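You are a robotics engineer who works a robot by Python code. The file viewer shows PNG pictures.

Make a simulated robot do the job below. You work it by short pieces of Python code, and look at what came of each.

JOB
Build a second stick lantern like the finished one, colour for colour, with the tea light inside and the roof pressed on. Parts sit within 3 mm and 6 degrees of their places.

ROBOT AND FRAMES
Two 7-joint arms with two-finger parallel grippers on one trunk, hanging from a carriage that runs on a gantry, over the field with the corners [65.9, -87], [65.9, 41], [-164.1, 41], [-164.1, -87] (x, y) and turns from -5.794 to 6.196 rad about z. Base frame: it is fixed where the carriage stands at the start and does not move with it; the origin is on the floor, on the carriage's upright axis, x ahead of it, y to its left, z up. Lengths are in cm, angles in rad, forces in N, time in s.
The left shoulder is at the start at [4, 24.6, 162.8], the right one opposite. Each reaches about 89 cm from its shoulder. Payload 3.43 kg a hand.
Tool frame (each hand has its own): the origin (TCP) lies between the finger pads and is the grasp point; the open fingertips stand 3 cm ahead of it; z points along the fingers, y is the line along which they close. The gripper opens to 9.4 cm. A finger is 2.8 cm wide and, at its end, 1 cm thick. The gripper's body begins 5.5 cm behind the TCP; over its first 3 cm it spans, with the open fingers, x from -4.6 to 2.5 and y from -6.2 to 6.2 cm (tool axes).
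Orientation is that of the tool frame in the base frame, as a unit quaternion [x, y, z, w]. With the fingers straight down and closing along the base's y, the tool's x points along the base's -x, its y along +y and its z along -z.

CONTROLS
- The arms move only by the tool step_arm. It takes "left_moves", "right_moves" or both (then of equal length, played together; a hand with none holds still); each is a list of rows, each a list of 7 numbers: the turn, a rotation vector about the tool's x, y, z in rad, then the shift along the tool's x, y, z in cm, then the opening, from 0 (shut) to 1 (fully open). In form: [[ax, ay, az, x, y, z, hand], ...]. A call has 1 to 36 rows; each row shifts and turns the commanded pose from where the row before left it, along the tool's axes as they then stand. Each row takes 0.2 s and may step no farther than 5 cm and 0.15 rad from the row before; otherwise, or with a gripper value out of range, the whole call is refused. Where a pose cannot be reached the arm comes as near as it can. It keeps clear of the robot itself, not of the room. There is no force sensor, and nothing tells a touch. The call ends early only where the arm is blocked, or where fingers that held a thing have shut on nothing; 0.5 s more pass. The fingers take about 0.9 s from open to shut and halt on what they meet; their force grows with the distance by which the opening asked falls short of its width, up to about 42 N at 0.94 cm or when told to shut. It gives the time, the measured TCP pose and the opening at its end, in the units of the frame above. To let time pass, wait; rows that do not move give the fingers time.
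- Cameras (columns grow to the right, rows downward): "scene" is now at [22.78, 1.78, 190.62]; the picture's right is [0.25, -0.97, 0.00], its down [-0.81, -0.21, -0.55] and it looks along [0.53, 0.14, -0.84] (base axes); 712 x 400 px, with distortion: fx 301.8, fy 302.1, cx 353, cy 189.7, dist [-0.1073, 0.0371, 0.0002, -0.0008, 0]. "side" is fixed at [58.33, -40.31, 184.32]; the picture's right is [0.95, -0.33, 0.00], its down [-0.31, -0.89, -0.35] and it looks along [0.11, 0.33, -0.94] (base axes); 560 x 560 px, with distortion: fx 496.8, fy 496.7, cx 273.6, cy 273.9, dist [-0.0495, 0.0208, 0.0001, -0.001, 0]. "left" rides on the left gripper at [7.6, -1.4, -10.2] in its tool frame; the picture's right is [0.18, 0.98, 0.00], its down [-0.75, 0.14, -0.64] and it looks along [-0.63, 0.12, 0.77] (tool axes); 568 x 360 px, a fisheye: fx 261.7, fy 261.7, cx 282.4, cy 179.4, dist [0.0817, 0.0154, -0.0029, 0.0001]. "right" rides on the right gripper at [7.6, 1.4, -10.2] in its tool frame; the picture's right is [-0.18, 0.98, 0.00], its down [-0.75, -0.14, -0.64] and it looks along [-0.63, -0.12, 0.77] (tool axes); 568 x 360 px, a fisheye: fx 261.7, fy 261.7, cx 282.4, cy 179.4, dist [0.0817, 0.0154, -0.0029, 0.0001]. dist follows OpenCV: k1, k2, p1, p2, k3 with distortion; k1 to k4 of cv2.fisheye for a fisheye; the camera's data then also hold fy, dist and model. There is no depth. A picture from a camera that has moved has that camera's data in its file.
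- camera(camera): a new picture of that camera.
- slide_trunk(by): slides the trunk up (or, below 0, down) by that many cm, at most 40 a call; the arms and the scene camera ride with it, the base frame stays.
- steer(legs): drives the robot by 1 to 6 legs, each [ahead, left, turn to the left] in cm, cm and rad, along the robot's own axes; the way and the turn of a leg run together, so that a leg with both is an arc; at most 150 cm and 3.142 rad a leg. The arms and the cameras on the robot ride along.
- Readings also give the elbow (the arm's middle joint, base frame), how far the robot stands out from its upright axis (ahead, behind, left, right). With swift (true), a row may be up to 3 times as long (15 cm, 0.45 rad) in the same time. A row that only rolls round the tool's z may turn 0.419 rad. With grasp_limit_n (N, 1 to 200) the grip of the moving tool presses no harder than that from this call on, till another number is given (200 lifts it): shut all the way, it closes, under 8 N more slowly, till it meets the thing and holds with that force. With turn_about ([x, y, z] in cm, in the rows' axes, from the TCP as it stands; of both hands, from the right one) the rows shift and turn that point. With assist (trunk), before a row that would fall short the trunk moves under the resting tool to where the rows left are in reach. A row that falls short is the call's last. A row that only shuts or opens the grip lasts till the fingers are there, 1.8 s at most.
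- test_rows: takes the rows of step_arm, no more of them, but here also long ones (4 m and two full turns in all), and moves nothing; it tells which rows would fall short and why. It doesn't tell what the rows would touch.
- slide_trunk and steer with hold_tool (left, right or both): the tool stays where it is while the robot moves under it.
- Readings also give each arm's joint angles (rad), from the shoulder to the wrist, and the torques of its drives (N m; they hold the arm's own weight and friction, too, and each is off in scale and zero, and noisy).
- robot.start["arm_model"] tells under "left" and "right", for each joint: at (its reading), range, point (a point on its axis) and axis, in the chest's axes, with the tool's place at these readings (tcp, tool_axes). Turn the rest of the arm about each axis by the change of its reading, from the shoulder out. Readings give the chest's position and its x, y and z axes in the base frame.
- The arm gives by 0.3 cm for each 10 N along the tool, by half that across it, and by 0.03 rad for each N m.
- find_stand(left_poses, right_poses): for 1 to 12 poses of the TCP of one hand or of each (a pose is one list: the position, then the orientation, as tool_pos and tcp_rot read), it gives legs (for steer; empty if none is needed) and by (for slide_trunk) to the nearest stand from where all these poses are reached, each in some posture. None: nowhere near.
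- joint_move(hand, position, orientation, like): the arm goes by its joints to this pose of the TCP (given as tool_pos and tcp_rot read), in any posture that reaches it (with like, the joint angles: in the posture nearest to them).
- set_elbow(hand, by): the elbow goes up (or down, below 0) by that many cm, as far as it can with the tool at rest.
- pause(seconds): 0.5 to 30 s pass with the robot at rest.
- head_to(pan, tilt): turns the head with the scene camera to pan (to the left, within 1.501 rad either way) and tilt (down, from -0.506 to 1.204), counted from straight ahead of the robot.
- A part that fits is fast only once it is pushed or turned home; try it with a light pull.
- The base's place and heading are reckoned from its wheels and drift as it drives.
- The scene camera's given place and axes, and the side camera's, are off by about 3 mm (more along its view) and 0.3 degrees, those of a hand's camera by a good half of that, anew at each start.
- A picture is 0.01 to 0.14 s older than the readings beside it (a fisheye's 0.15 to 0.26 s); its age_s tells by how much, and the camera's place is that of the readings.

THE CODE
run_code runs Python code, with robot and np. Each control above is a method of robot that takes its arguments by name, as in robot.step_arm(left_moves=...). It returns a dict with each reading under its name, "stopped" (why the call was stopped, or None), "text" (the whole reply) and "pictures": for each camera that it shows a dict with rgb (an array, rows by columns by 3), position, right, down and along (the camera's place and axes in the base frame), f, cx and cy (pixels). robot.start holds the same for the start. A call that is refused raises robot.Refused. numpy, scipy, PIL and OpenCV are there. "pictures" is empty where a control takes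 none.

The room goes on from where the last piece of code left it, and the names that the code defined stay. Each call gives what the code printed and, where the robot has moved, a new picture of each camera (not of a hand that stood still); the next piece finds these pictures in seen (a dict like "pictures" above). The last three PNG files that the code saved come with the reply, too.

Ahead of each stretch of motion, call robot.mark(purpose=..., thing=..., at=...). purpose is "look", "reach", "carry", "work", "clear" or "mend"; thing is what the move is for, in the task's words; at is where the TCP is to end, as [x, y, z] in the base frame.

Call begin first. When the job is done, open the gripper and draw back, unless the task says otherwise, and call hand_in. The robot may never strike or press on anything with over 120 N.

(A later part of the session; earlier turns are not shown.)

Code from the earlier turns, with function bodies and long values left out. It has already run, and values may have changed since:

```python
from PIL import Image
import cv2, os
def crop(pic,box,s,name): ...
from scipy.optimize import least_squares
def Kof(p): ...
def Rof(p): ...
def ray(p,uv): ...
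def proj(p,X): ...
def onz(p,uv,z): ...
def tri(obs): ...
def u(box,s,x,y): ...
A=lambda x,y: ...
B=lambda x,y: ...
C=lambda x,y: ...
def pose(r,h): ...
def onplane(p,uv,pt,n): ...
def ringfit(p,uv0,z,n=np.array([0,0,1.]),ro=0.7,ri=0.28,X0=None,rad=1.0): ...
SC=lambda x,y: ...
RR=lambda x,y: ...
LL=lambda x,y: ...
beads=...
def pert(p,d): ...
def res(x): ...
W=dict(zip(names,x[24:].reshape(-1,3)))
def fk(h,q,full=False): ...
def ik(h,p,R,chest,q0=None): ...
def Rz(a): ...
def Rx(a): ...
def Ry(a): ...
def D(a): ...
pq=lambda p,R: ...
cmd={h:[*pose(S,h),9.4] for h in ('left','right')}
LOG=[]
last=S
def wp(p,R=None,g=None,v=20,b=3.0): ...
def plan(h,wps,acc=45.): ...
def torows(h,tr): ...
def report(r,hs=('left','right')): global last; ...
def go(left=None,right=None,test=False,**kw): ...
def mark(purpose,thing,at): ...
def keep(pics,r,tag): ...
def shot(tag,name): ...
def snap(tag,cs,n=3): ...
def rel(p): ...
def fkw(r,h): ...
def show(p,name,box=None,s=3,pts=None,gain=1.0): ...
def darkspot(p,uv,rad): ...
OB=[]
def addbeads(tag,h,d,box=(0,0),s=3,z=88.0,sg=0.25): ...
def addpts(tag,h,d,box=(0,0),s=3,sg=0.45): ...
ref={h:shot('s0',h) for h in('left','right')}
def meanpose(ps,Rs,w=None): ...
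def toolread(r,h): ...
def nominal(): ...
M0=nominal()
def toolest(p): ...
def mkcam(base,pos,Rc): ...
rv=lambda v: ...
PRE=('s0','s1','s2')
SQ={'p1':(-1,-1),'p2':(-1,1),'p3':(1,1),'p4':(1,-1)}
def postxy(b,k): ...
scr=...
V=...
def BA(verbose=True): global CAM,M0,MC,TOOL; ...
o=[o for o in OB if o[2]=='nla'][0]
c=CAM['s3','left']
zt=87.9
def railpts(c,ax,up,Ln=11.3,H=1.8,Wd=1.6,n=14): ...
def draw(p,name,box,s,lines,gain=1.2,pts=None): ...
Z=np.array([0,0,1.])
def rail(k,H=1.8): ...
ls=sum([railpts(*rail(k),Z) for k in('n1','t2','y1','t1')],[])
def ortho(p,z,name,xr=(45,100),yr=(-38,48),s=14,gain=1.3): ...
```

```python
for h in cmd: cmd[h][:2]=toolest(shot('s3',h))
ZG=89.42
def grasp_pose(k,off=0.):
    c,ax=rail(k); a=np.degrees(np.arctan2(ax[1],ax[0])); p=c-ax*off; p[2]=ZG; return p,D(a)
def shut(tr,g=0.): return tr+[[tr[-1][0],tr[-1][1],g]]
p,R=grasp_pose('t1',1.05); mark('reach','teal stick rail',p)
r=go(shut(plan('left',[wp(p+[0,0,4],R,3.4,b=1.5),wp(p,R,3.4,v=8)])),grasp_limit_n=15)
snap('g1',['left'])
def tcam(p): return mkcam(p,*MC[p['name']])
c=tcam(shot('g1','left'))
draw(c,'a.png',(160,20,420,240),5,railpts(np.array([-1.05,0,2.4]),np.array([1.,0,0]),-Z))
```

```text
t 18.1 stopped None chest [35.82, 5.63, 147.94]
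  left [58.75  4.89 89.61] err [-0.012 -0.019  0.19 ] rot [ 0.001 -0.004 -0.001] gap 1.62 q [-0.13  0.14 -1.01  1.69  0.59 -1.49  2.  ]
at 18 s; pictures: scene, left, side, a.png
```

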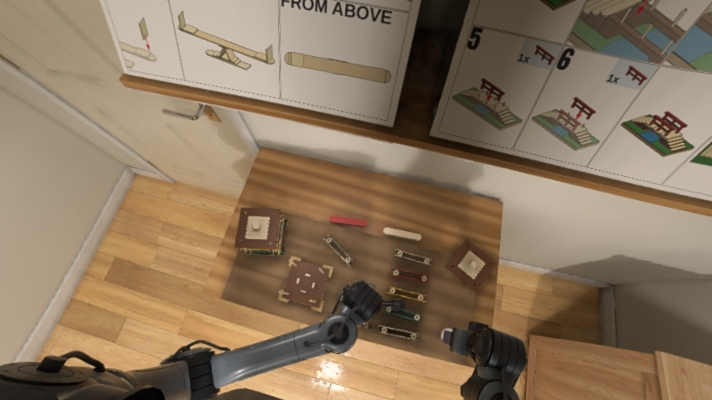

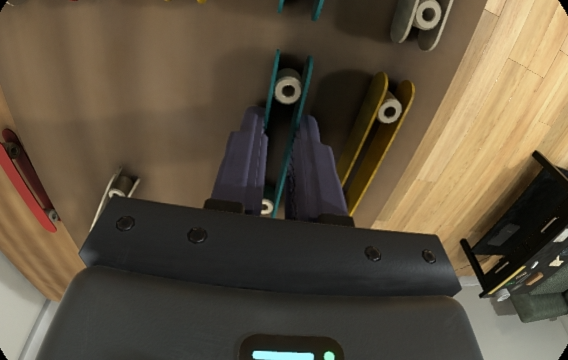

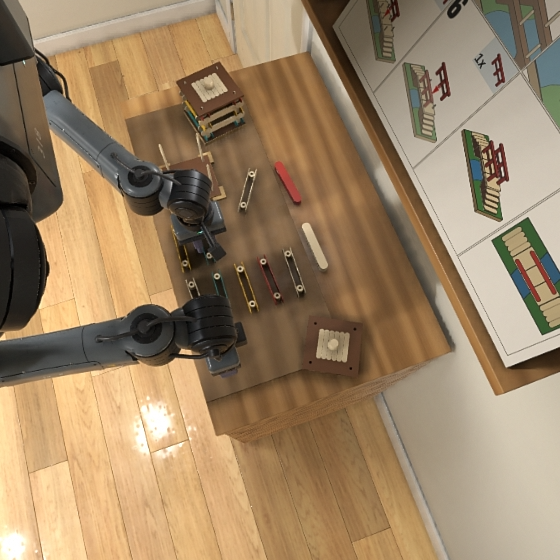

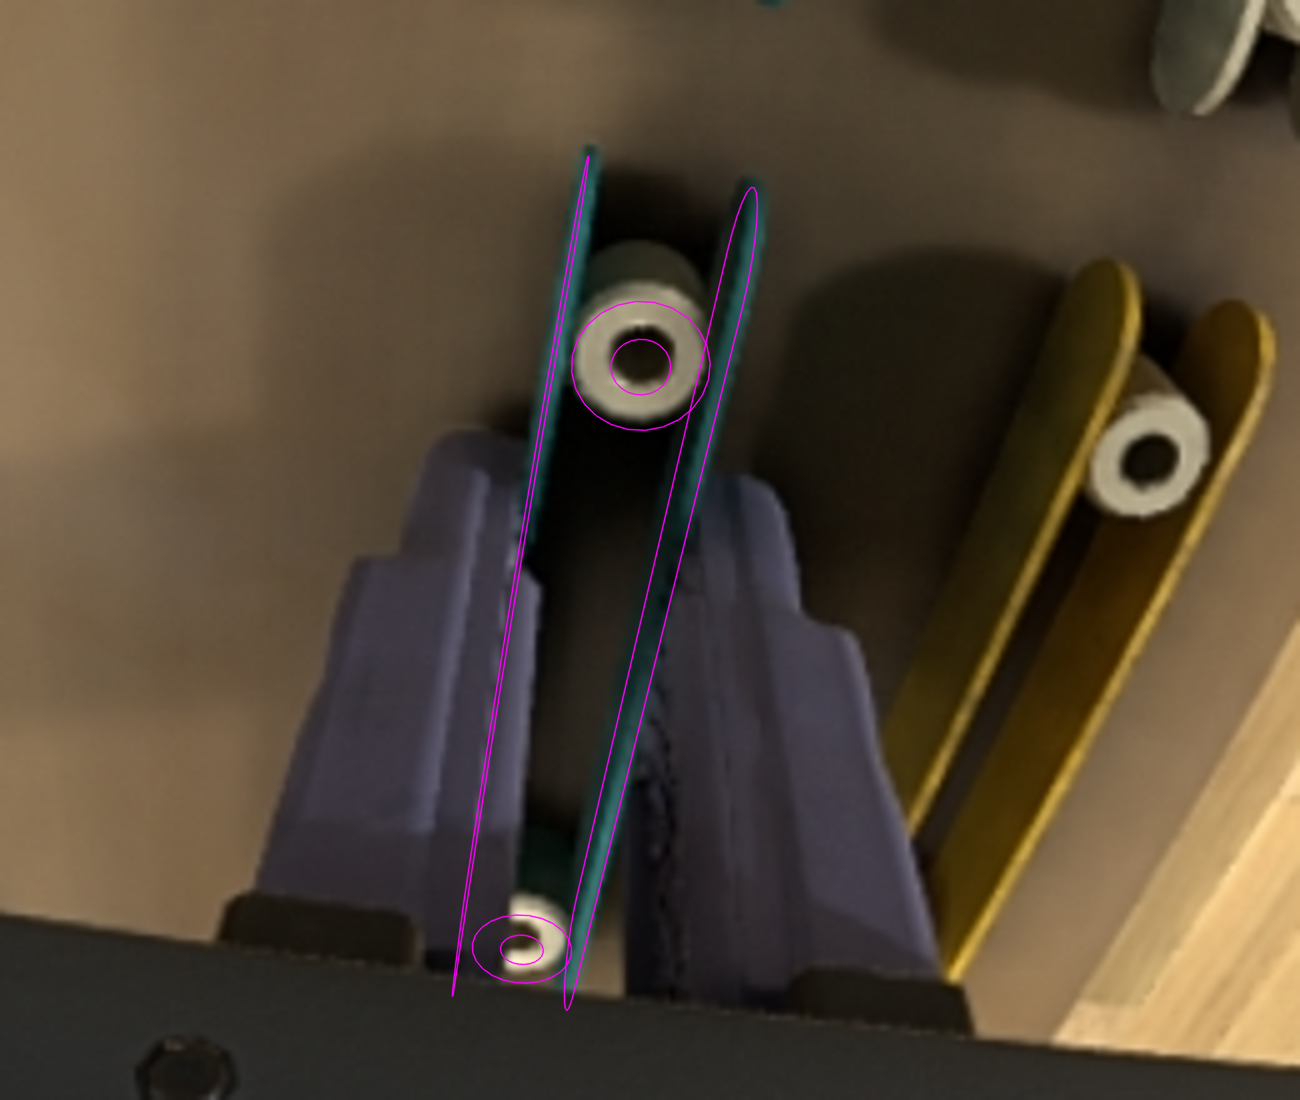

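```python
def slot(k1,k2,off=0.):   # k1: post near the camera, k2: far post
    a,b=W[k1+'top'],W[k2+'top']; ax=(b-a)/np.linalg.norm(b-a); return (a+b)/2-ax*off,D(np.degrees(np.arctan2(ax[1],ax[0])))
def atz(p,z): return np.array([p[0],p[1],z])
q,R=slot('p4','p3',1.0); mark('carry','teal stick rail',atz(q,90.7))
p=cmd['left'][0]
tr=plan('left',[wp(atz(p,103),b=5),wp(atz(q,102.2),R)])
go(tr,test=True); r=go(tr)
snap('h1x',['left'],1)
r=robot.pause(seconds=0.5); report(r,['left']); snap('h1',['left'])
def wcam(p):
    t,R=toolest(p); h=p['name']; return mkcam(p,t+R@MC[h][0],MC[h][1]@R.T)
posts=lambda:[np.linspace(W[k+'b'],W[k+'top'],12) for k in SQ]
for t,n in(('h1x','a'),('h1','b')):
    c=wcam(shot(t,'left')); draw(c,n+'.png',(160,0,520,240),4,posts(),1.3,{k:proj(c,W[k]) for k in W if k[0] in 'ck'})
```

```text
10 every row is in reach
t 20.6 stopped None chest [35.82, 5.62, 147.94]
  left [ 64.06  20.08 102.18] err [ 0.111  0.122 -0.02 ] rot [ 0.001 -0.004 -0.002] gap 1.62 q [-0.14  0.42 -0.76  2.18  0.78 -1.85  1.65]
t 21.1 stopped None chest [35.82, 5.63, 147.94]
  left [ 64.04  20.06 102.18] err [ 0.091  0.102 -0.02 ] rot [ 0.001 -0.004 -0.002] gap 1.62 q [-0.14  0.42 -0.76  2.18  0.77 -1.85  1.65]
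at 21 s; pictures: scene, left, side, a.png, b.png
```

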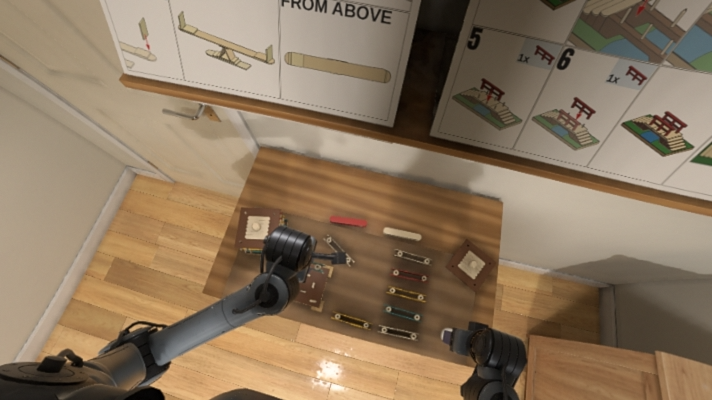

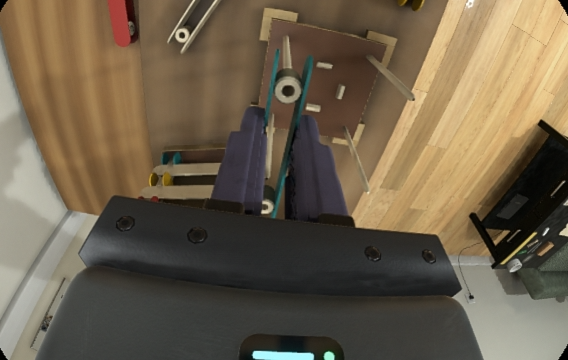

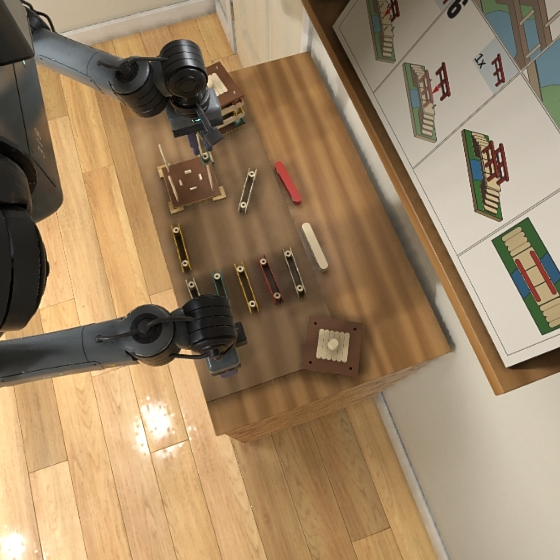

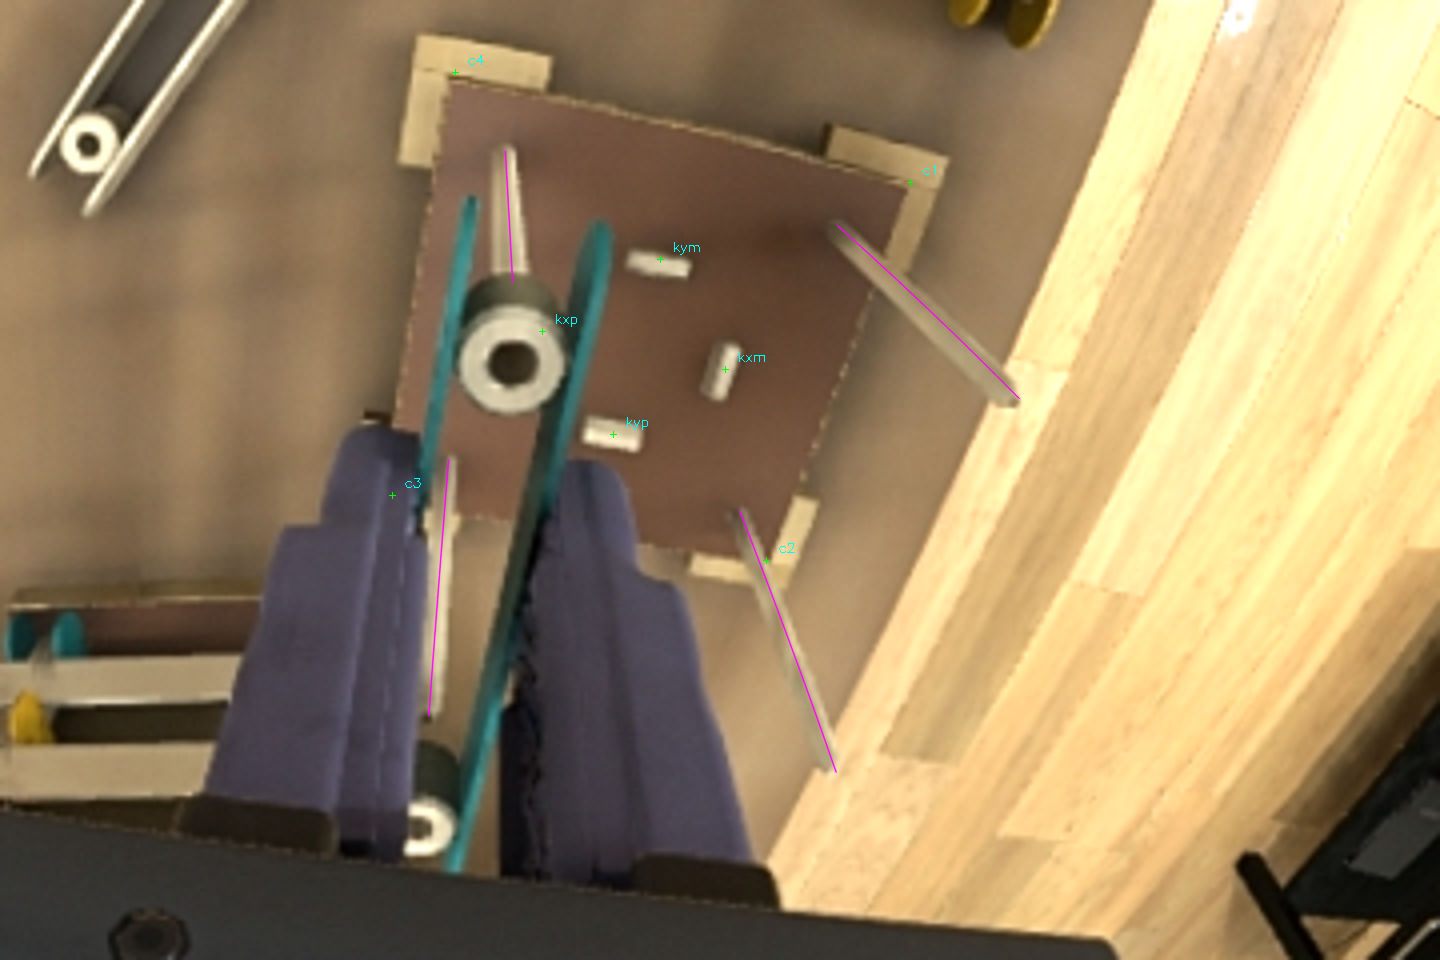

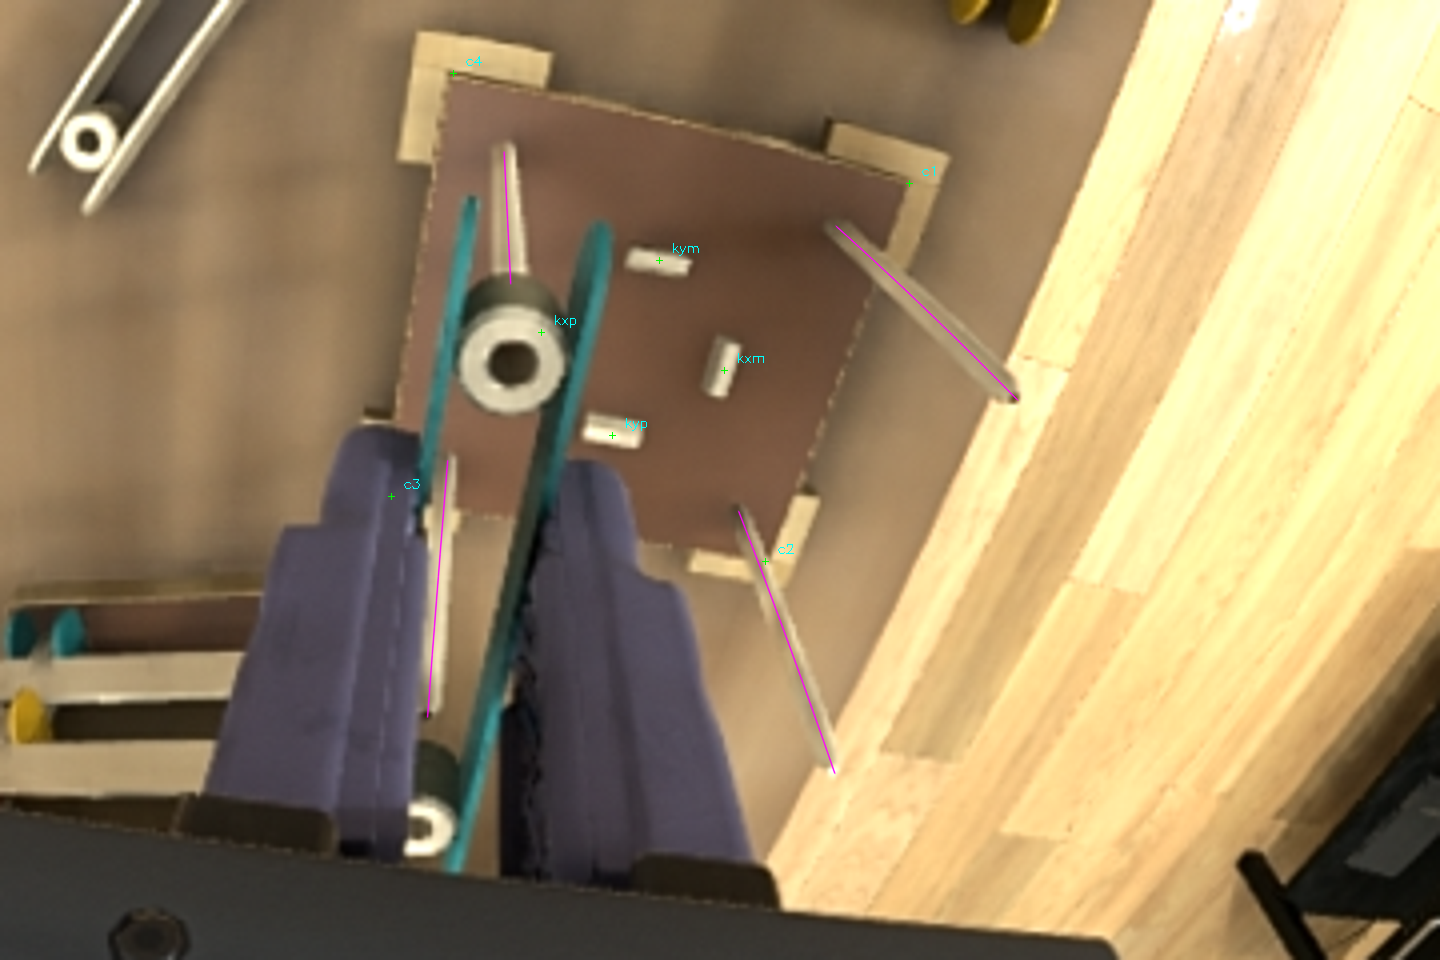

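```python
from scipy.ndimage import map_coordinates, gaussian_filter1d
def samp(img,q): return np.stack([map_coordinates(img[...,k],[q[...,1],q[...,0]],order=3,mode='nearest') for k in range(3)],-1)
def handmask(p,extra=[]):
    c=tcam(p); g=p['r'][p['name']+'_finger_gap']/2; m=np.zeros(p['rgb'].shape[:2],np.uint8)
    boxes=[((-1.5,1.5),sorted((s*g,s*(g+t))),z) for s in(-1,1) for t,z in((1.1,(1,3)),(1.7,(-6,1.2)))]+[((-2.5,2.5),(y,y+1),(-9,-5.7)) for y in np.arange(-5.5,5,1.)]+extra
    for b in boxes:
        X=np.array([[x,y,z] for x in np.linspace(*b[0],5) for y in np.linspace(*b[1],3) for z in np.linspace(*b[2],3)])
        cv2.fillConvexPoly(m,cv2.convexHull(np.round(proj(c,X)).astype(np.int32)),1)
    m[235:]=1
    return cv2.dilate(m,np.ones((3,3),np.uint8))
def postlines(c,mask,zlo,rp=0.2,zhi=97.1):
    img=np.asarray(c['rgb'],float); out=[]
    for k in SQ:
        for z in np.arange(zlo,zhi,0.6):
            X=atz(W[k+'top'],z); v=X-c['position']; n=np.cross(Z,v); n/=np.linalg.norm(n)
            a=proj(c,X); t=proj(c,X+Z*.1)-a; t/=np.linalg.norm(t); e=np.array([-t[1],t[0]]); w=abs((proj(c,X+n*rp)-a)@e)
            ss=np.arange(-w-5,w+5,.1); Q=a+ss[:,None]*e
            Qi=np.round(Q[np.abs(ss)<w+1]).astype(int)
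            if Qi.min()<2 or Qi[:,0].max()>565 or Qi[:,1].max()>357 or mask[Qi[:,1],Qi[:,0]].any(): continue
            x0,y0=np.maximum(0,a.astype(int)-20); sub=img[y0:y0+41,x0:x0+41]
            pr=np.mean([samp(sub,Q+t*j-[x0,y0]) for j in(-1.5,-.5,.5,1.5)],0); G=np.linalg.norm(np.gradient(pr,.1,axis=0),axis=1)
            ds=np.arange(-3,3,.1); sc=[np.sqrt(np.interp(d-w,ss,G)*np.interp(d+w,ss,G)) for d in ds]; d=ds[np.argmax(sc)]
            ed=[]
            for sg in(-1,1):
                m=np.abs(ss-d-sg*w)<1.0; ed.append(ss[m][np.argmax(G[m])])
            if max(sc)>22 and abs(ed[1]-ed[0]-2*w)<1.2: out.append((k+'line',a+e*np.mean(ed),(ed[1]-ed[0])/2/w*rp))
    return out
def circfit(c,X0,radii,arc=(0,360),mask=None,win=3,ok=None):
    # circle(s) in the plane z=X0[2]; radii: list of (r,sign of outward gradient)
    img=np.asarray(c['rgb'],float); X=np.array(X0,float); g=img.min(2)
    for it in range(3):
        pts=[];ids=[]
        for j,(r,sg) in enumerate(radii):
            for t in np.radians(np.arange(*arc,8)):
                d=np.array([np.cos(t),np.sin(t),0]); a=proj(c,X+d*r); e=proj(c,X+d*(r+.02))-a; e/=np.linalg.norm(e)
                if a.min()<2 or a[0]>565 or (mask is not None and mask[int(round(a[1])),int(round(a[0]))]): continue
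                w=win if it==0 else 1.6; ss=np.arange(-w,w,.1); Q=a+ss[:,None]*e; x0,y0=np.maximum(0,a.astype(int)-14)
                G=np.gradient(map_coordinates(g[y0:y0+29,x0:x0+29],[Q[:,1]-y0,Q[:,0]-x0],order=3,mode='nearest'),.1); G=np.abs(G) if sg==0 else G*sg; i=np.argmax(G)
                if 0<i<len(ss)-1 and G[i]>7: pts.append(onz(c,Q[i],X[2])[:2]); ids.append(j)
        pts=np.array(pts); ids=np.array(ids); r0=np.array([a[0] for a in radii])
        s=least_squares(lambda a:np.r_[np.linalg.norm(pts-a[:2],axis=1)-a[2:][ids],(a[2:]-r0)*1.5],np.r_[X[:2],r0],loss='cauchy',f_scale=.025); X[:2]=s.x[:2]
    return X,s.x[2:],len(pts)
def inhand(p,off,z=1.65):
    c=tcam(p)
    a,ra,_=circfit(c,[4-off,0,z],[(.28,1),(.65,-1)]); b,rb,_=circfit(c,[a[0]-8,0,z],[(.28,1),(.65,-1)],arc=(-8,190))
    o=c['position']; k=8/np.linalg.norm(a-b); a=o+(a-o)*k; b=o+(b-o)*k
    print('in hand',a,b,'radii',ra*k,rb*k); return a,b
p=shot('h1','left'); a,b=inhand(p,1.0)
railbox=lambda a,b:[((b[0]-1.8,a[0]+1.8),sorted((s*.62,s*.85)),(a[2],a[2]+1.8)) for s in(-1,1)]+[((q[0]-.65,q[0]+.65),(-.65,.65),(a[2],a[2]+1.8)) for q in(a,b)]
c=wcam(p); L=postlines(c,handmask(p,railbox(a,b)),88.2); print(np.round([l[2] for l in L],2))
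show(c,'a.png',(240,0,430,220),6,{f'_{i}':l[1] for i,l in enumerate(L)}|{'_a':proj(tcam(p),a),'_b':proj(tcam(p),b)},1.2)
```

```text
in hand [ 2.998 -0.004  1.703] [-5.001 -0.059  1.703] radii [0.3   0.621] [0.289 0.642]
[0.23 0.25 0.17 0.24 0.24 0.22 0.22 0.22 0.22 0.18 0.19 0.2  0.15 0.18 0.19 0.21 0.21 0.22 0.18 0.24 0.23 0.19 0.22]
at 21 s; pictures: a.png
```

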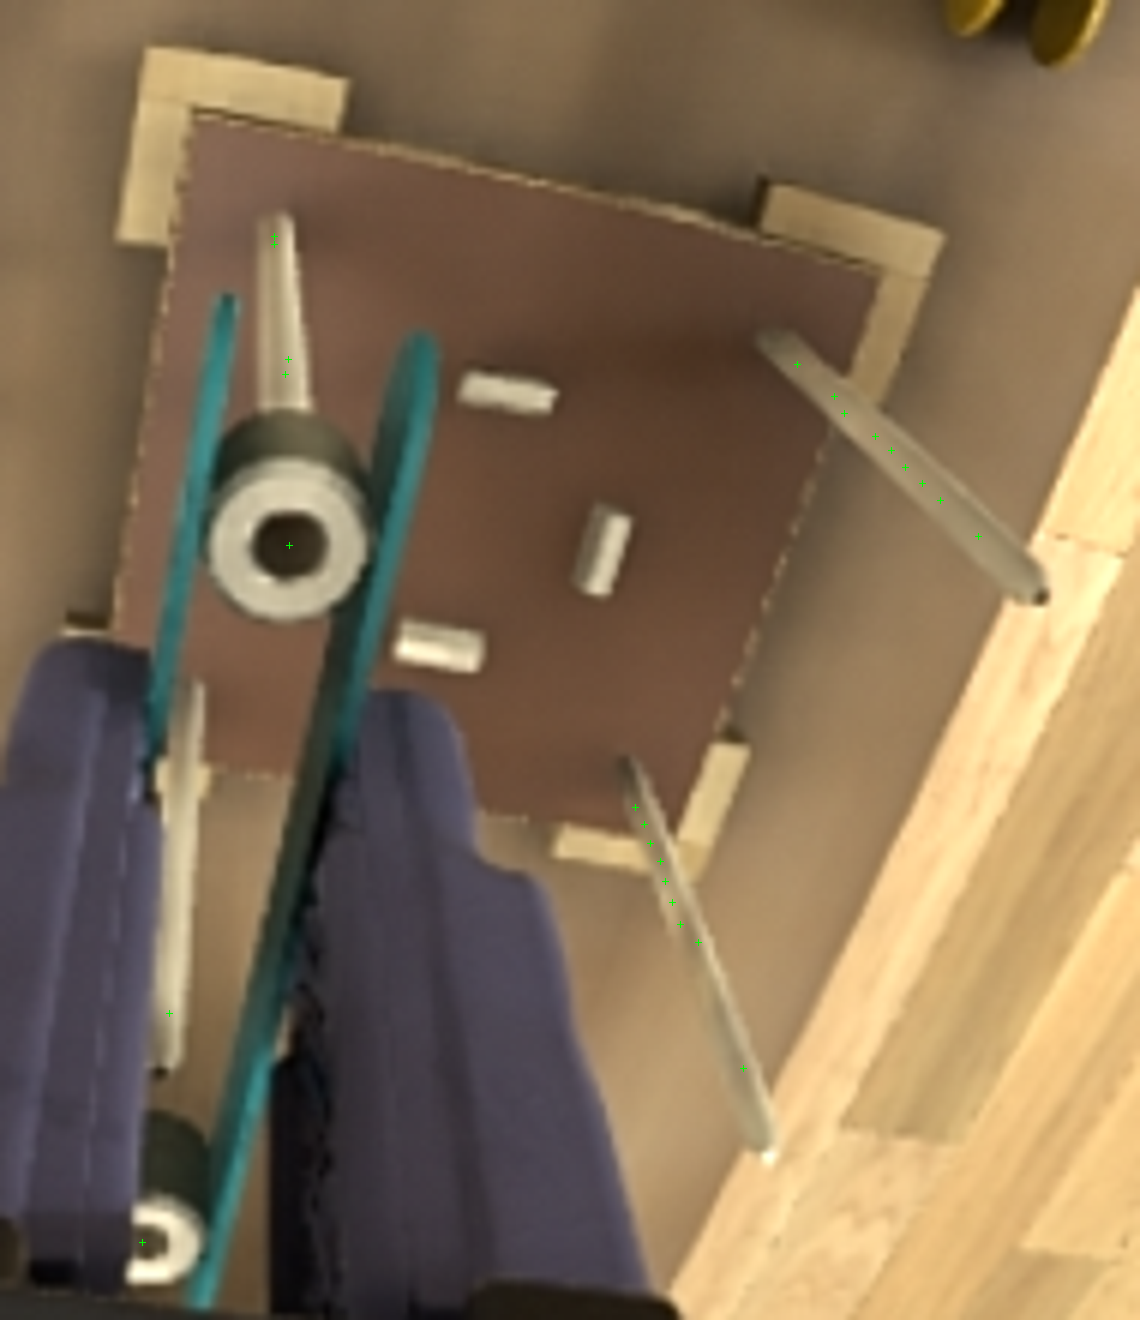

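```python
addpts('h1','left',dict(p1top=(1041,597),p2top=(768,1157),p3top=(160,1073)),(240,0),6,.3)
addpts('h1','left',dict(c4=(192,113),c1=(881,272),c2=(674,840),kym=(508,393),kxm=(609,554),kyp=(438,654)),(240,0),6,.5)
for l in L: OB.append(('h1','left',l[0],l[1],.7))
addbeads('h1','left',dict(n3a=(89,142)),(160,0),4)
addbeads('g1','left',dict(y1b=(389.5,111),n1a=(428,15)),(0,0),1,sg=.4)
BA()
def offsets(t,R,a,b,k1,k2):
    e=[]
    for q,k in((a,k1),(b,k2)):
        X=t+R@(q+[0,0,1.8]); e.append(W[k+'top']-X); print(k,'tip - hole',e[-1])
    ax=(W[k2+'top']-W[k1+'top'])/8; yaw=np.cross(ax,e[1]-e[0])[2]/8
    mid=t+R@((a+b)/2); d=(e[0]+e[1])/2+np.cross([0,0,yaw],t-mid); d[2]=0
    print('shift',d,'yaw',yaw); return d,yaw
d,yaw=offsets(*TOOL['h1','left'],a,b,'p4','p3')
for k in('c1','c2','c3','c4','kxm','kym','kyp','kxp'): print(k,W[k])
```

```text
h1 left n3a [-0.281 -0.29 ] [0.293 0.631]
g1 left y1b [-0.066  0.477] [0.313 0.639]
g1 left n1a [ 0.04  -0.946] [0.317 0.624]
rms 0.5083896627162807
m_left [-0.003 -0.005  0.002 -0.251  0.349  0.166] +- [0.001 0.002 0.002 0.071 0.037 0.12 ]
m_right [ 0.003 -0.001  0.001 -0.058 -0.027 -0.061] +- [0.001 0.002 0.002 0.07  0.045 0.12 ]
m_side [-0.002 -0.001 -0.001  0.075  0.064  0.062] +- [0.002 0.002 0.002 0.222 0.192 0.187]
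drift [-0.008  0.094 -0.   ] +- [0.099 0.112 0.003]
base [59.95  20.957 -0.002 97.813  8.   ] +- [0.095 0.09  0.004 0.131 0.009]
zb [87.921] +- [0.132]
scr [ 2.396 -6.6    2.174  3.969] +- [0.162 0.158 0.064 0.117]
  outlier ('s0', 'scene', 'n2b') [-0.273  0.5  ]
('g1', 'left') [ 0.    -0.    -0.001  0.024  0.029 -0.028]
('h1', 'left') [-0.001  0.002  0.    -0.001 -0.015  0.049]
('s0', 'left') [ 0.001 -0.001  0.001 -0.013 -0.005 -0.051]
('s0', 'right') [-0.    -0.001 -0.001  0.064  0.056 -0.024]
('s0', 'scene') [-0.002 -0.002 -0.005  0.043 -0.185  0.23 ]
('s1', 'left') [-0.001 -0.002  0.002 -0.028 -0.018  0.05 ]
('s1', 'right') [ 0.001 -0.001 -0.     0.053 -0.032  0.001]
('s2', 'left') [ 0.002  0.    -0.023 -0.093  0.057  0.048]
('s2', 'right') [-0.001  0.     0.    -0.009 -0.026 -0.033]
('s3', 'left') [ 0.     0.001  0.002 -0.03   0.013 -0.029]
('s3', 'right') [-0.002  0.001 -0.     0.008 -0.037 -0.001]
p4 tip - hole [ 0.003 -0.179 -0.858]
p3 tip - hole [-0.064 -0.178 -0.865]
shift [-0.022 -0.179  0.   ] yaw 0.008441012500342843
c1 [54.517 15.481 87.402]
c2 [54.491 26.387 87.326]
c3 [65.24  26.196 87.561]
c4 [65.416 15.462 87.241]
kxm [57.627 20.93  87.948]
kym [59.943 18.639 87.94 ]
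kyp [59.953 23.251 87.933]
kxp [62.296 20.926 87.892]
at 21 s; pictures: none, as the robot has not moved
```

```python
def settle(tr,n=1): return tr+[tr[-1]]*n
p,R,_=cmd['left']; p=p+d; R=rv([0,0,0.005])@R
r=go(settle(plan('left',[wp(p-Z*.25,R,v=2,b=0.1),wp(p-Z*2.0,v=2.5)])))
snap('i1',['left']); s_=shot('i1','left'); inhand(s_,1.0); print(r['left_joint torques'],LOG[-2][0]['left_joint torques'])
c=wcam(s_); show(c,'a.png',(240,0,450,230),5,{k:proj(c,W[k+'top']) for k in SQ},1.2)
```

```text
t 22.6 stopped None chest [35.83, 5.63, 147.94]
  left [ 63.92  19.87 100.15] err [-0.007  0.091 -0.05 ] rot [ 0.001 -0.004 -0.002] gap 1.62 q [-0.17  0.39 -0.75  2.12  0.79 -1.79  1.62]
in hand [2.999 0.002 1.672] [-5.001 -0.052  1.672] radii [0.302 0.623] [0.29  0.631]
[4.3, -0.62, 1.15, 7.29, -0.01, -0.15, 0.01] [5.27, 0.23, 1.37, 7.4, -0.18, -0.08, 0.08]
at 23 s; pictures: scene, left, side, a.png
```

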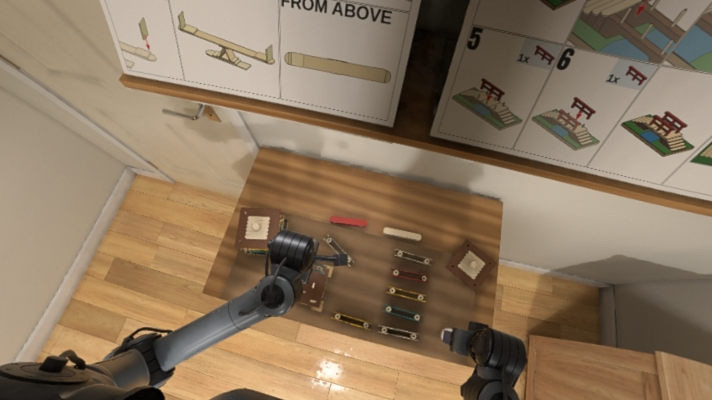

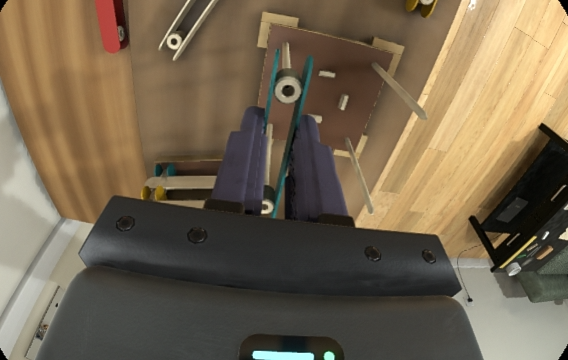

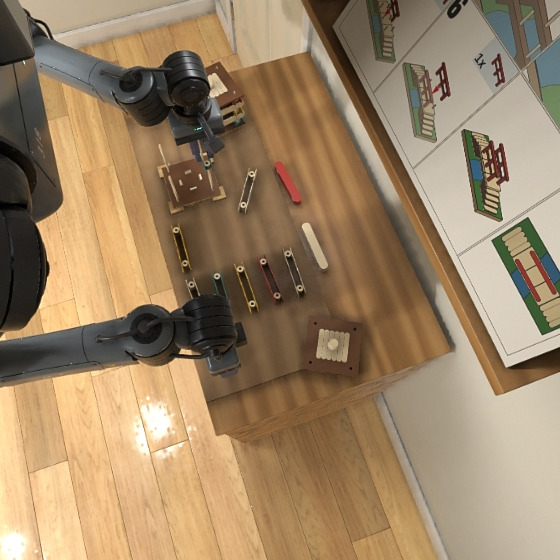

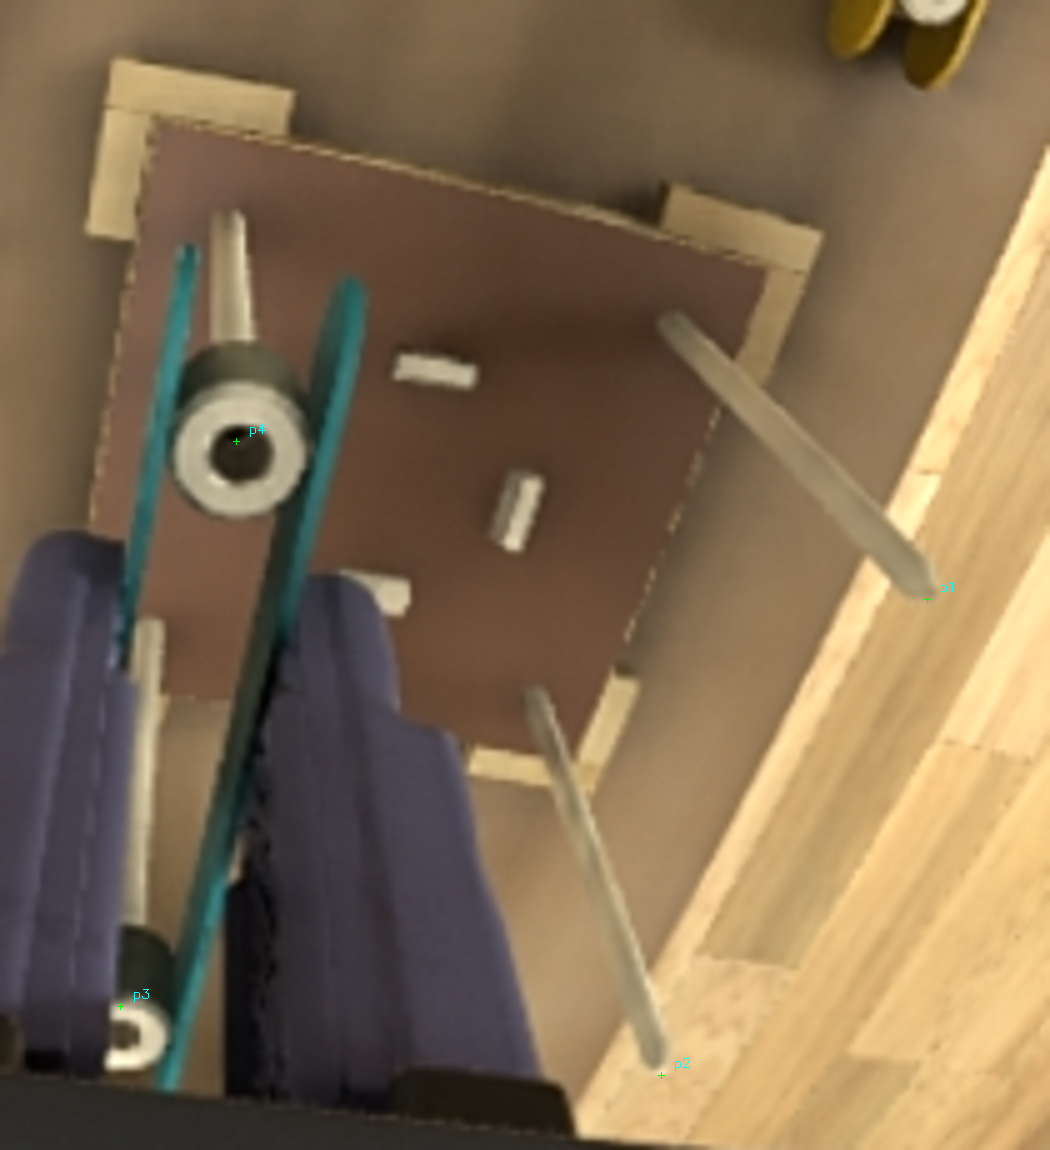

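```python
p,R,_=cmd['left']
r=go(settle(plan('left',[wp(atz(p,92.5)+[0,.03,0],v=7,b=0),wp(atz(p,90.85)+[0,.03,0],v=3)])))
snap('d1',['left']); s_=shot('d1','left'); print(r['left_joint torques'])
c=wcam(s_); show(c,'a.png',(220,0,500,230),5,{k:proj(c,W[k]) for k in W if k[0] in 'ckp'}|{'_a':proj(tcam(s_),a),'_b':proj(tcam(s_),b)},1.3)
```

```text
t 24.7 stopped None chest [35.83, 5.62, 147.94]
  left [63.96 19.83 90.75] err [ 0.033  0.021 -0.1  ] rot [ 0.001 -0.004 -0.002] gap 1.62 q [-0.31  0.13 -0.53  1.84  0.76 -1.49  1.36]
[3.07, -2.4, -1.1, 6.76, -0.1, -0.13, 0.05]
at 25 s; pictures: scene, left, side, a.png
```

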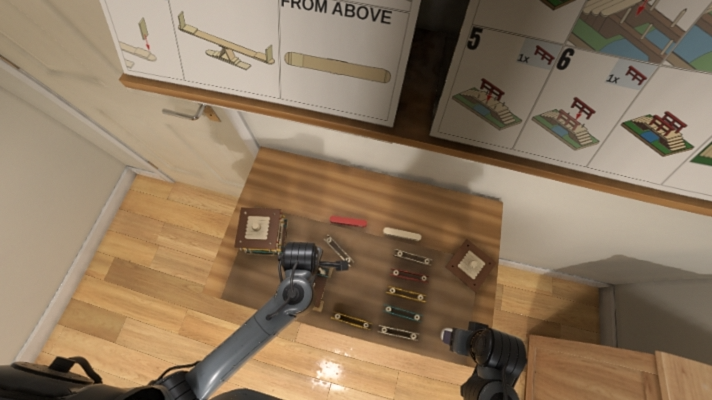

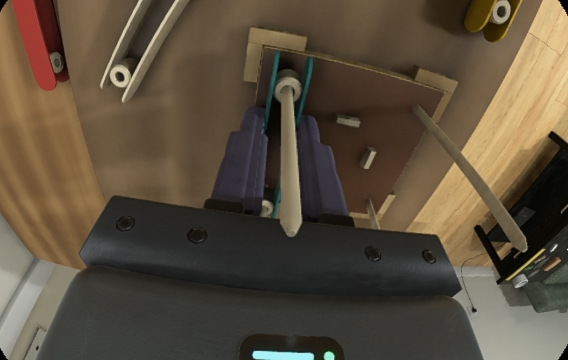

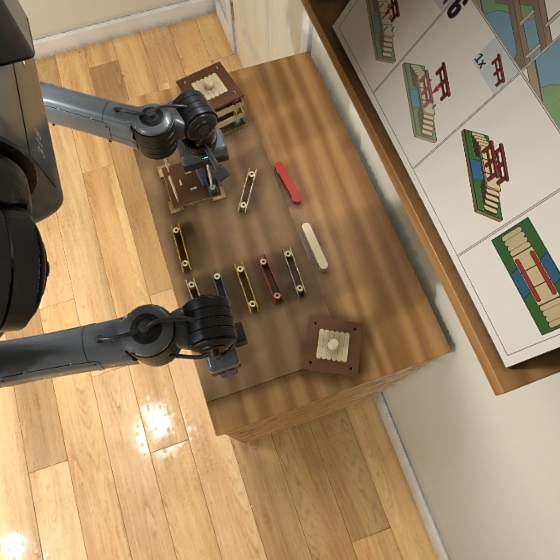

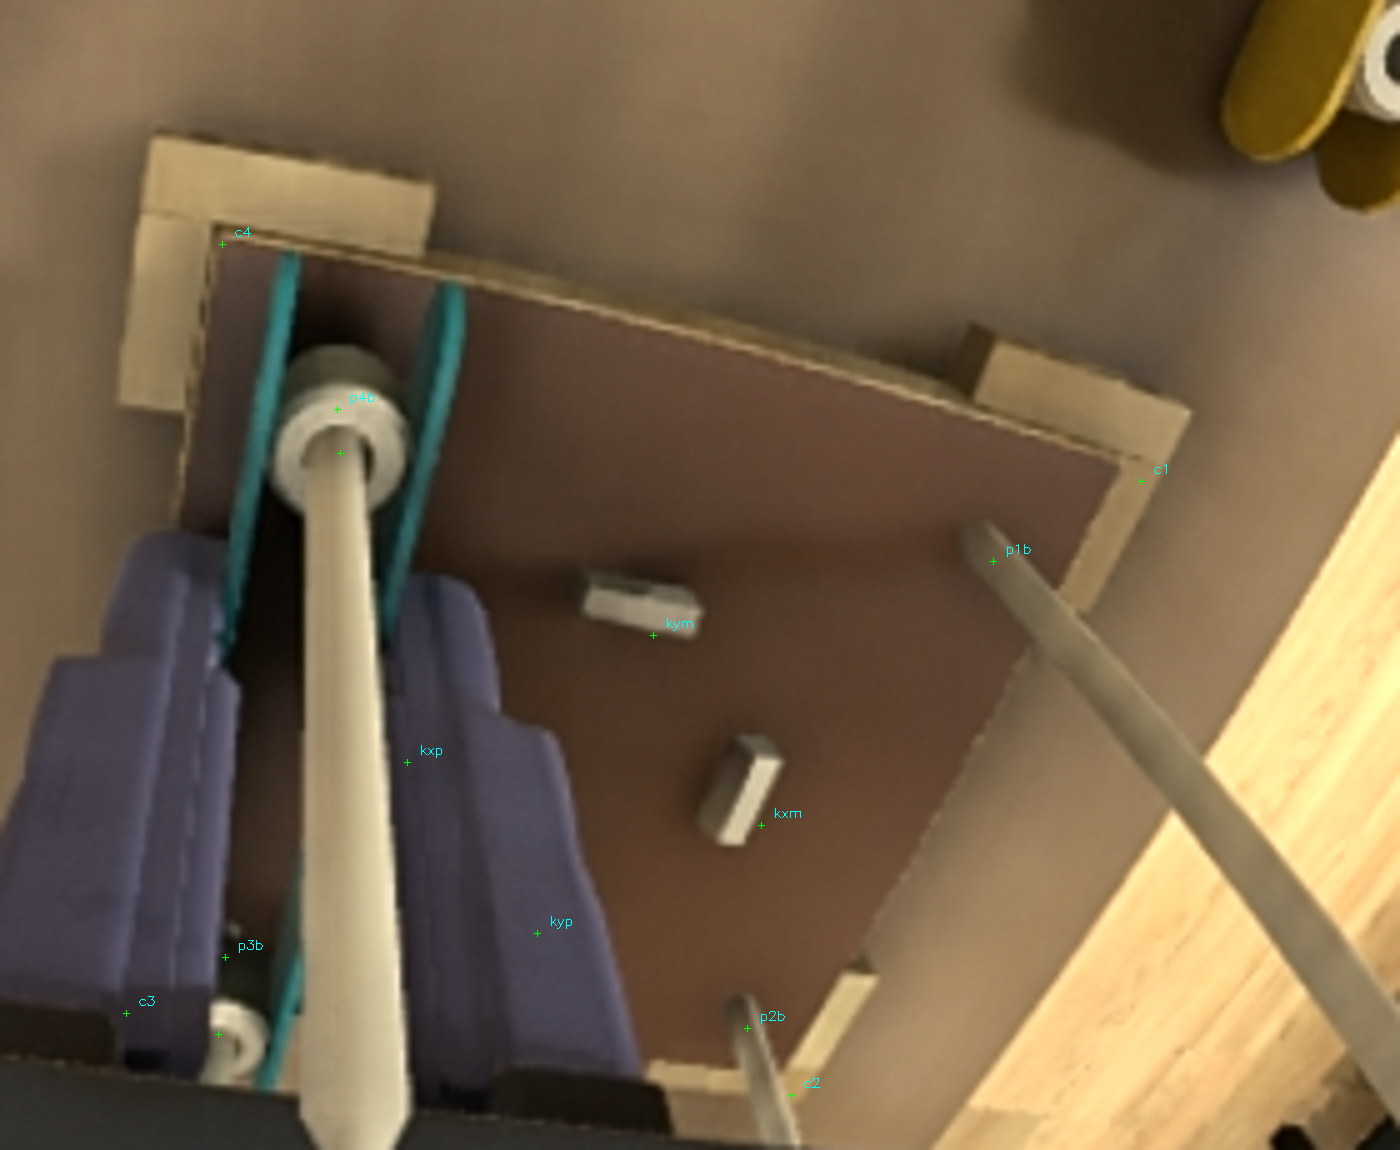

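```python
addpts('d1','left',dict(c4=(220,234),c1=(1122,462),kym=(640,614),kxm=(750,798)),(220,0),5,.5)
addpts('d1','left',dict(p1line=(990,548),p2line=(745,1020),p4line=(356,1080)),(220,0),5,.5)
addbeads('d1','left',dict(n3a=(120,77)),(0,0),1)
BA()
for k in('c1','c2','c3','c4','kxm','kym','kyp','kxp'): print(k,W[k])
c=CAM['d1','left']; print(TOOL['d1','left'][0])
show(c,'a.png',(270,90,550,270),5,{k:proj(c,W[k]) for k in W if k[0] in 'ckp'},1.3)
show(c,'b.png',(270,90,550,270),5,None,1.3)
```

```text
d1 left n3a [-0.517 -0.766] [0.286 0.614]
rms 0.5484852555728837
m_left [-0.003 -0.004  0.002 -0.277  0.353  0.172] +- [0.001 0.002 0.002 0.07  0.036 0.12 ]
m_right [ 0.003 -0.     0.001 -0.055 -0.028 -0.061] +- [0.001 0.002 0.002 0.07  0.045 0.12 ]
m_side [-0.003 -0.001 -0.001  0.073  0.061  0.071] +- [0.002 0.002 0.002 0.222 0.191 0.187]
drift [-0.011  0.087 -0.   ] +- [0.095 0.108 0.003]
base [59.956 20.956 -0.002 97.777  8.002] +- [0.081 0.085 0.004 0.131 0.009]
zb [87.885] +- [0.133]
scr [ 2.411 -6.607  2.17   3.961] +- [0.162 0.158 0.064 0.116]
('d1', 'left') [-0.     0.    -0.002 -0.019  0.038  0.37 ]
('g1', 'left') [ 0.    -0.    -0.001  0.033  0.015 -0.044]
('h1', 'left') [-0.001  0.002  0.     0.005 -0.024  0.019]
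('s0', 'left') [ 0.001 -0.002  0.001 -0.015 -0.    -0.063]
('s0', 'right') [-0.    -0.001 -0.001  0.065  0.056 -0.031]
('s0', 'scene') [-0.002 -0.002 -0.005  0.038 -0.183  0.236]
('s1', 'left') [-0.001 -0.002  0.002 -0.033 -0.013  0.031]
('s1', 'right') [ 0.001 -0.001 -0.     0.047 -0.037 -0.007]
('s2', 'left') [ 0.001  0.    -0.023 -0.082  0.056  0.03 ]
('s2', 'right') [-0.001  0.     0.    -0.006 -0.028 -0.044]
('s3', 'left') [-0.     0.     0.002 -0.025  0.008 -0.051]
('s3', 'right') [-0.002  0.001 -0.     0.007 -0.047 -0.015]
c1 [54.527 15.493 87.336]
c2 [54.498 26.397 87.275]
c3 [65.252 26.202 87.52 ]
c4 [65.425 15.478 87.22 ]
kxm [57.647 20.94  87.84 ]
kym [59.972 18.661 87.857]
kyp [59.963 23.257 87.887]
kxp [62.305 20.929 87.851]
[63.916 19.874 91.093]
at 25 s; pictures: a.png, b.png
```

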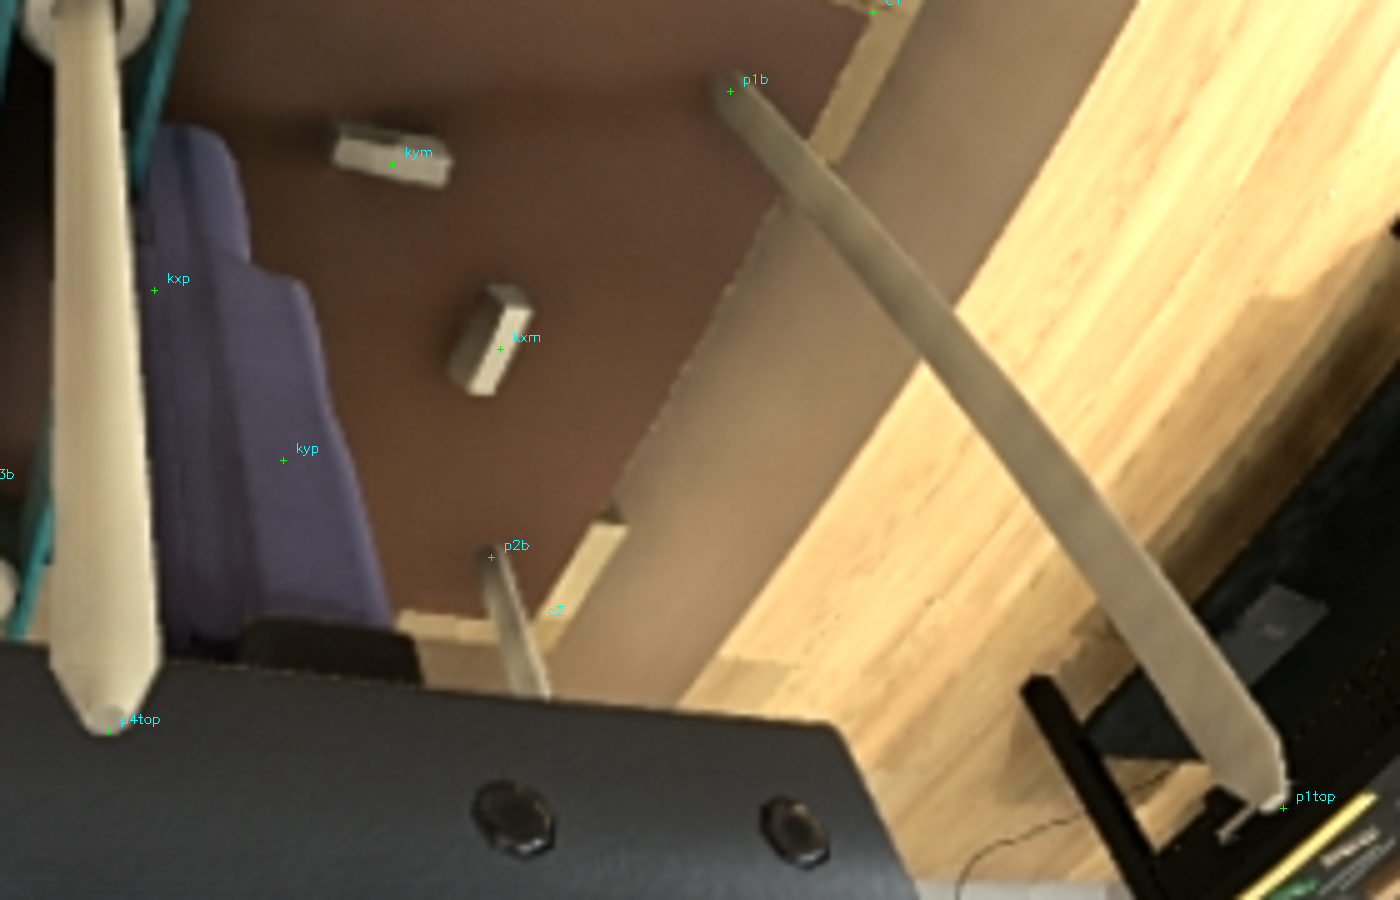

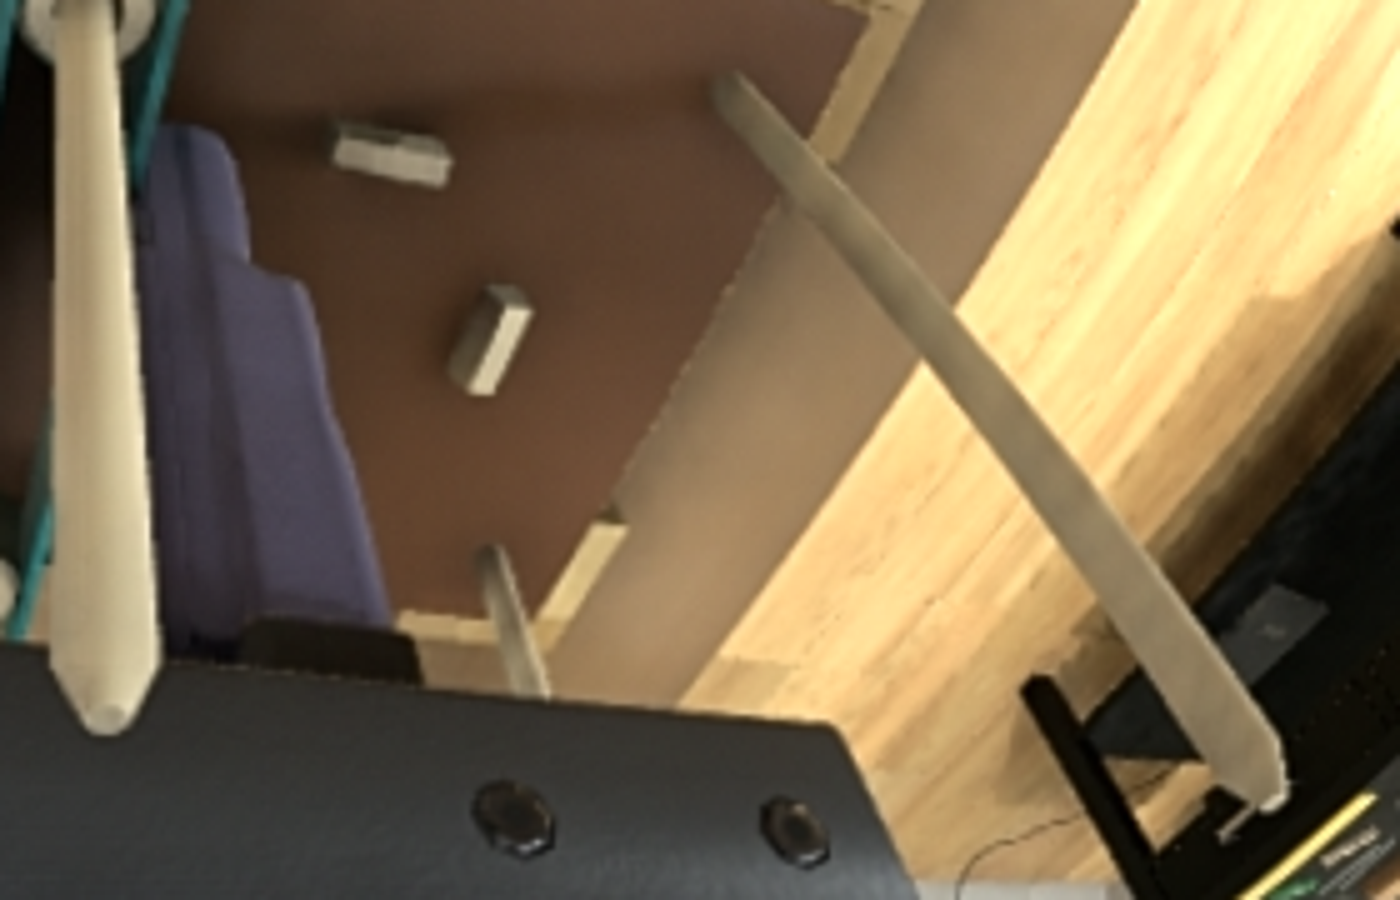

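```python
OB[:]=[o for o in OB if o[0] not in('d1',) and o[:2]!=('s2','left')]
for k in [('d1','left'),('s2','left')]: V.pop(k)
BA(False)
for z in(87.7,87.8,87.9):
    print(z,[circfit(CAM[t,'right'],atz(W['tea'],z),[(1.9,-1)]) for t in('s1','s2','s3')])
snap('s4',['right']); c=wcam(shot('s4','right')); print(circfit(c,atz(W['tea'],87.8),[(1.9,-1)]),toolest(shot('s4','right'))[0],cmd['right'][0])
```

```text
rms 0.49899674107839637
m_left [-0.003 -0.004  0.002 -0.225  0.337  0.165] +- [0.001 0.002 0.002 0.083 0.037 0.12 ]
m_right [ 0.003 -0.     0.001  0.003 -0.015 -0.067] +- [0.001 0.002 0.002 0.083 0.046 0.12 ]
m_side [-0.002 -0.    -0.001  0.028  0.081  0.04 ] +- [0.002 0.002 0.002 0.222 0.192 0.187]
drift [ 0.063  0.059 -0.001] +- [0.116 0.119 0.004]
base [59.958 20.911 -0.003 97.826  7.999] +- [0.095 0.098 0.004 0.132 0.009]
zb [87.942] +- [0.134]
scr [ 2.407 -6.57   2.195  4.007] +- [0.164 0.16  0.066 0.12 ]
87.7 [(array([ 56.111, -20.287,  87.7  ]), array([1.903]), 45), (array([ 56.   , -20.369,  87.7  ]), array([1.915]), 43), (array([ 55.995, -20.357,  87.7  ]), array([1.91]), 44)]
87.8 [(array([ 56.031, -20.298,  87.8  ]), array([1.893]), 45), (array([ 55.962, -20.365,  87.8  ]), array([1.906]), 43), (array([ 55.956, -20.352,  87.8  ]), array([1.901]), 44)]
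87.9 [(array([ 55.945, -20.314,  87.9  ]), array([1.885]), 45), (array([ 55.923, -20.359,  87.9  ]), array([1.898]), 42), (array([ 55.918, -20.347,  87.9  ]), array([1.892]), 44)]
(array([ 55.922, -20.308,  87.8  ]), array([1.902]), 44) [ 55.66  -20.646  97.904] [ 55.658 -20.63   97.9  ]
at 25 s; pictures: none, as the robot has not moved
```

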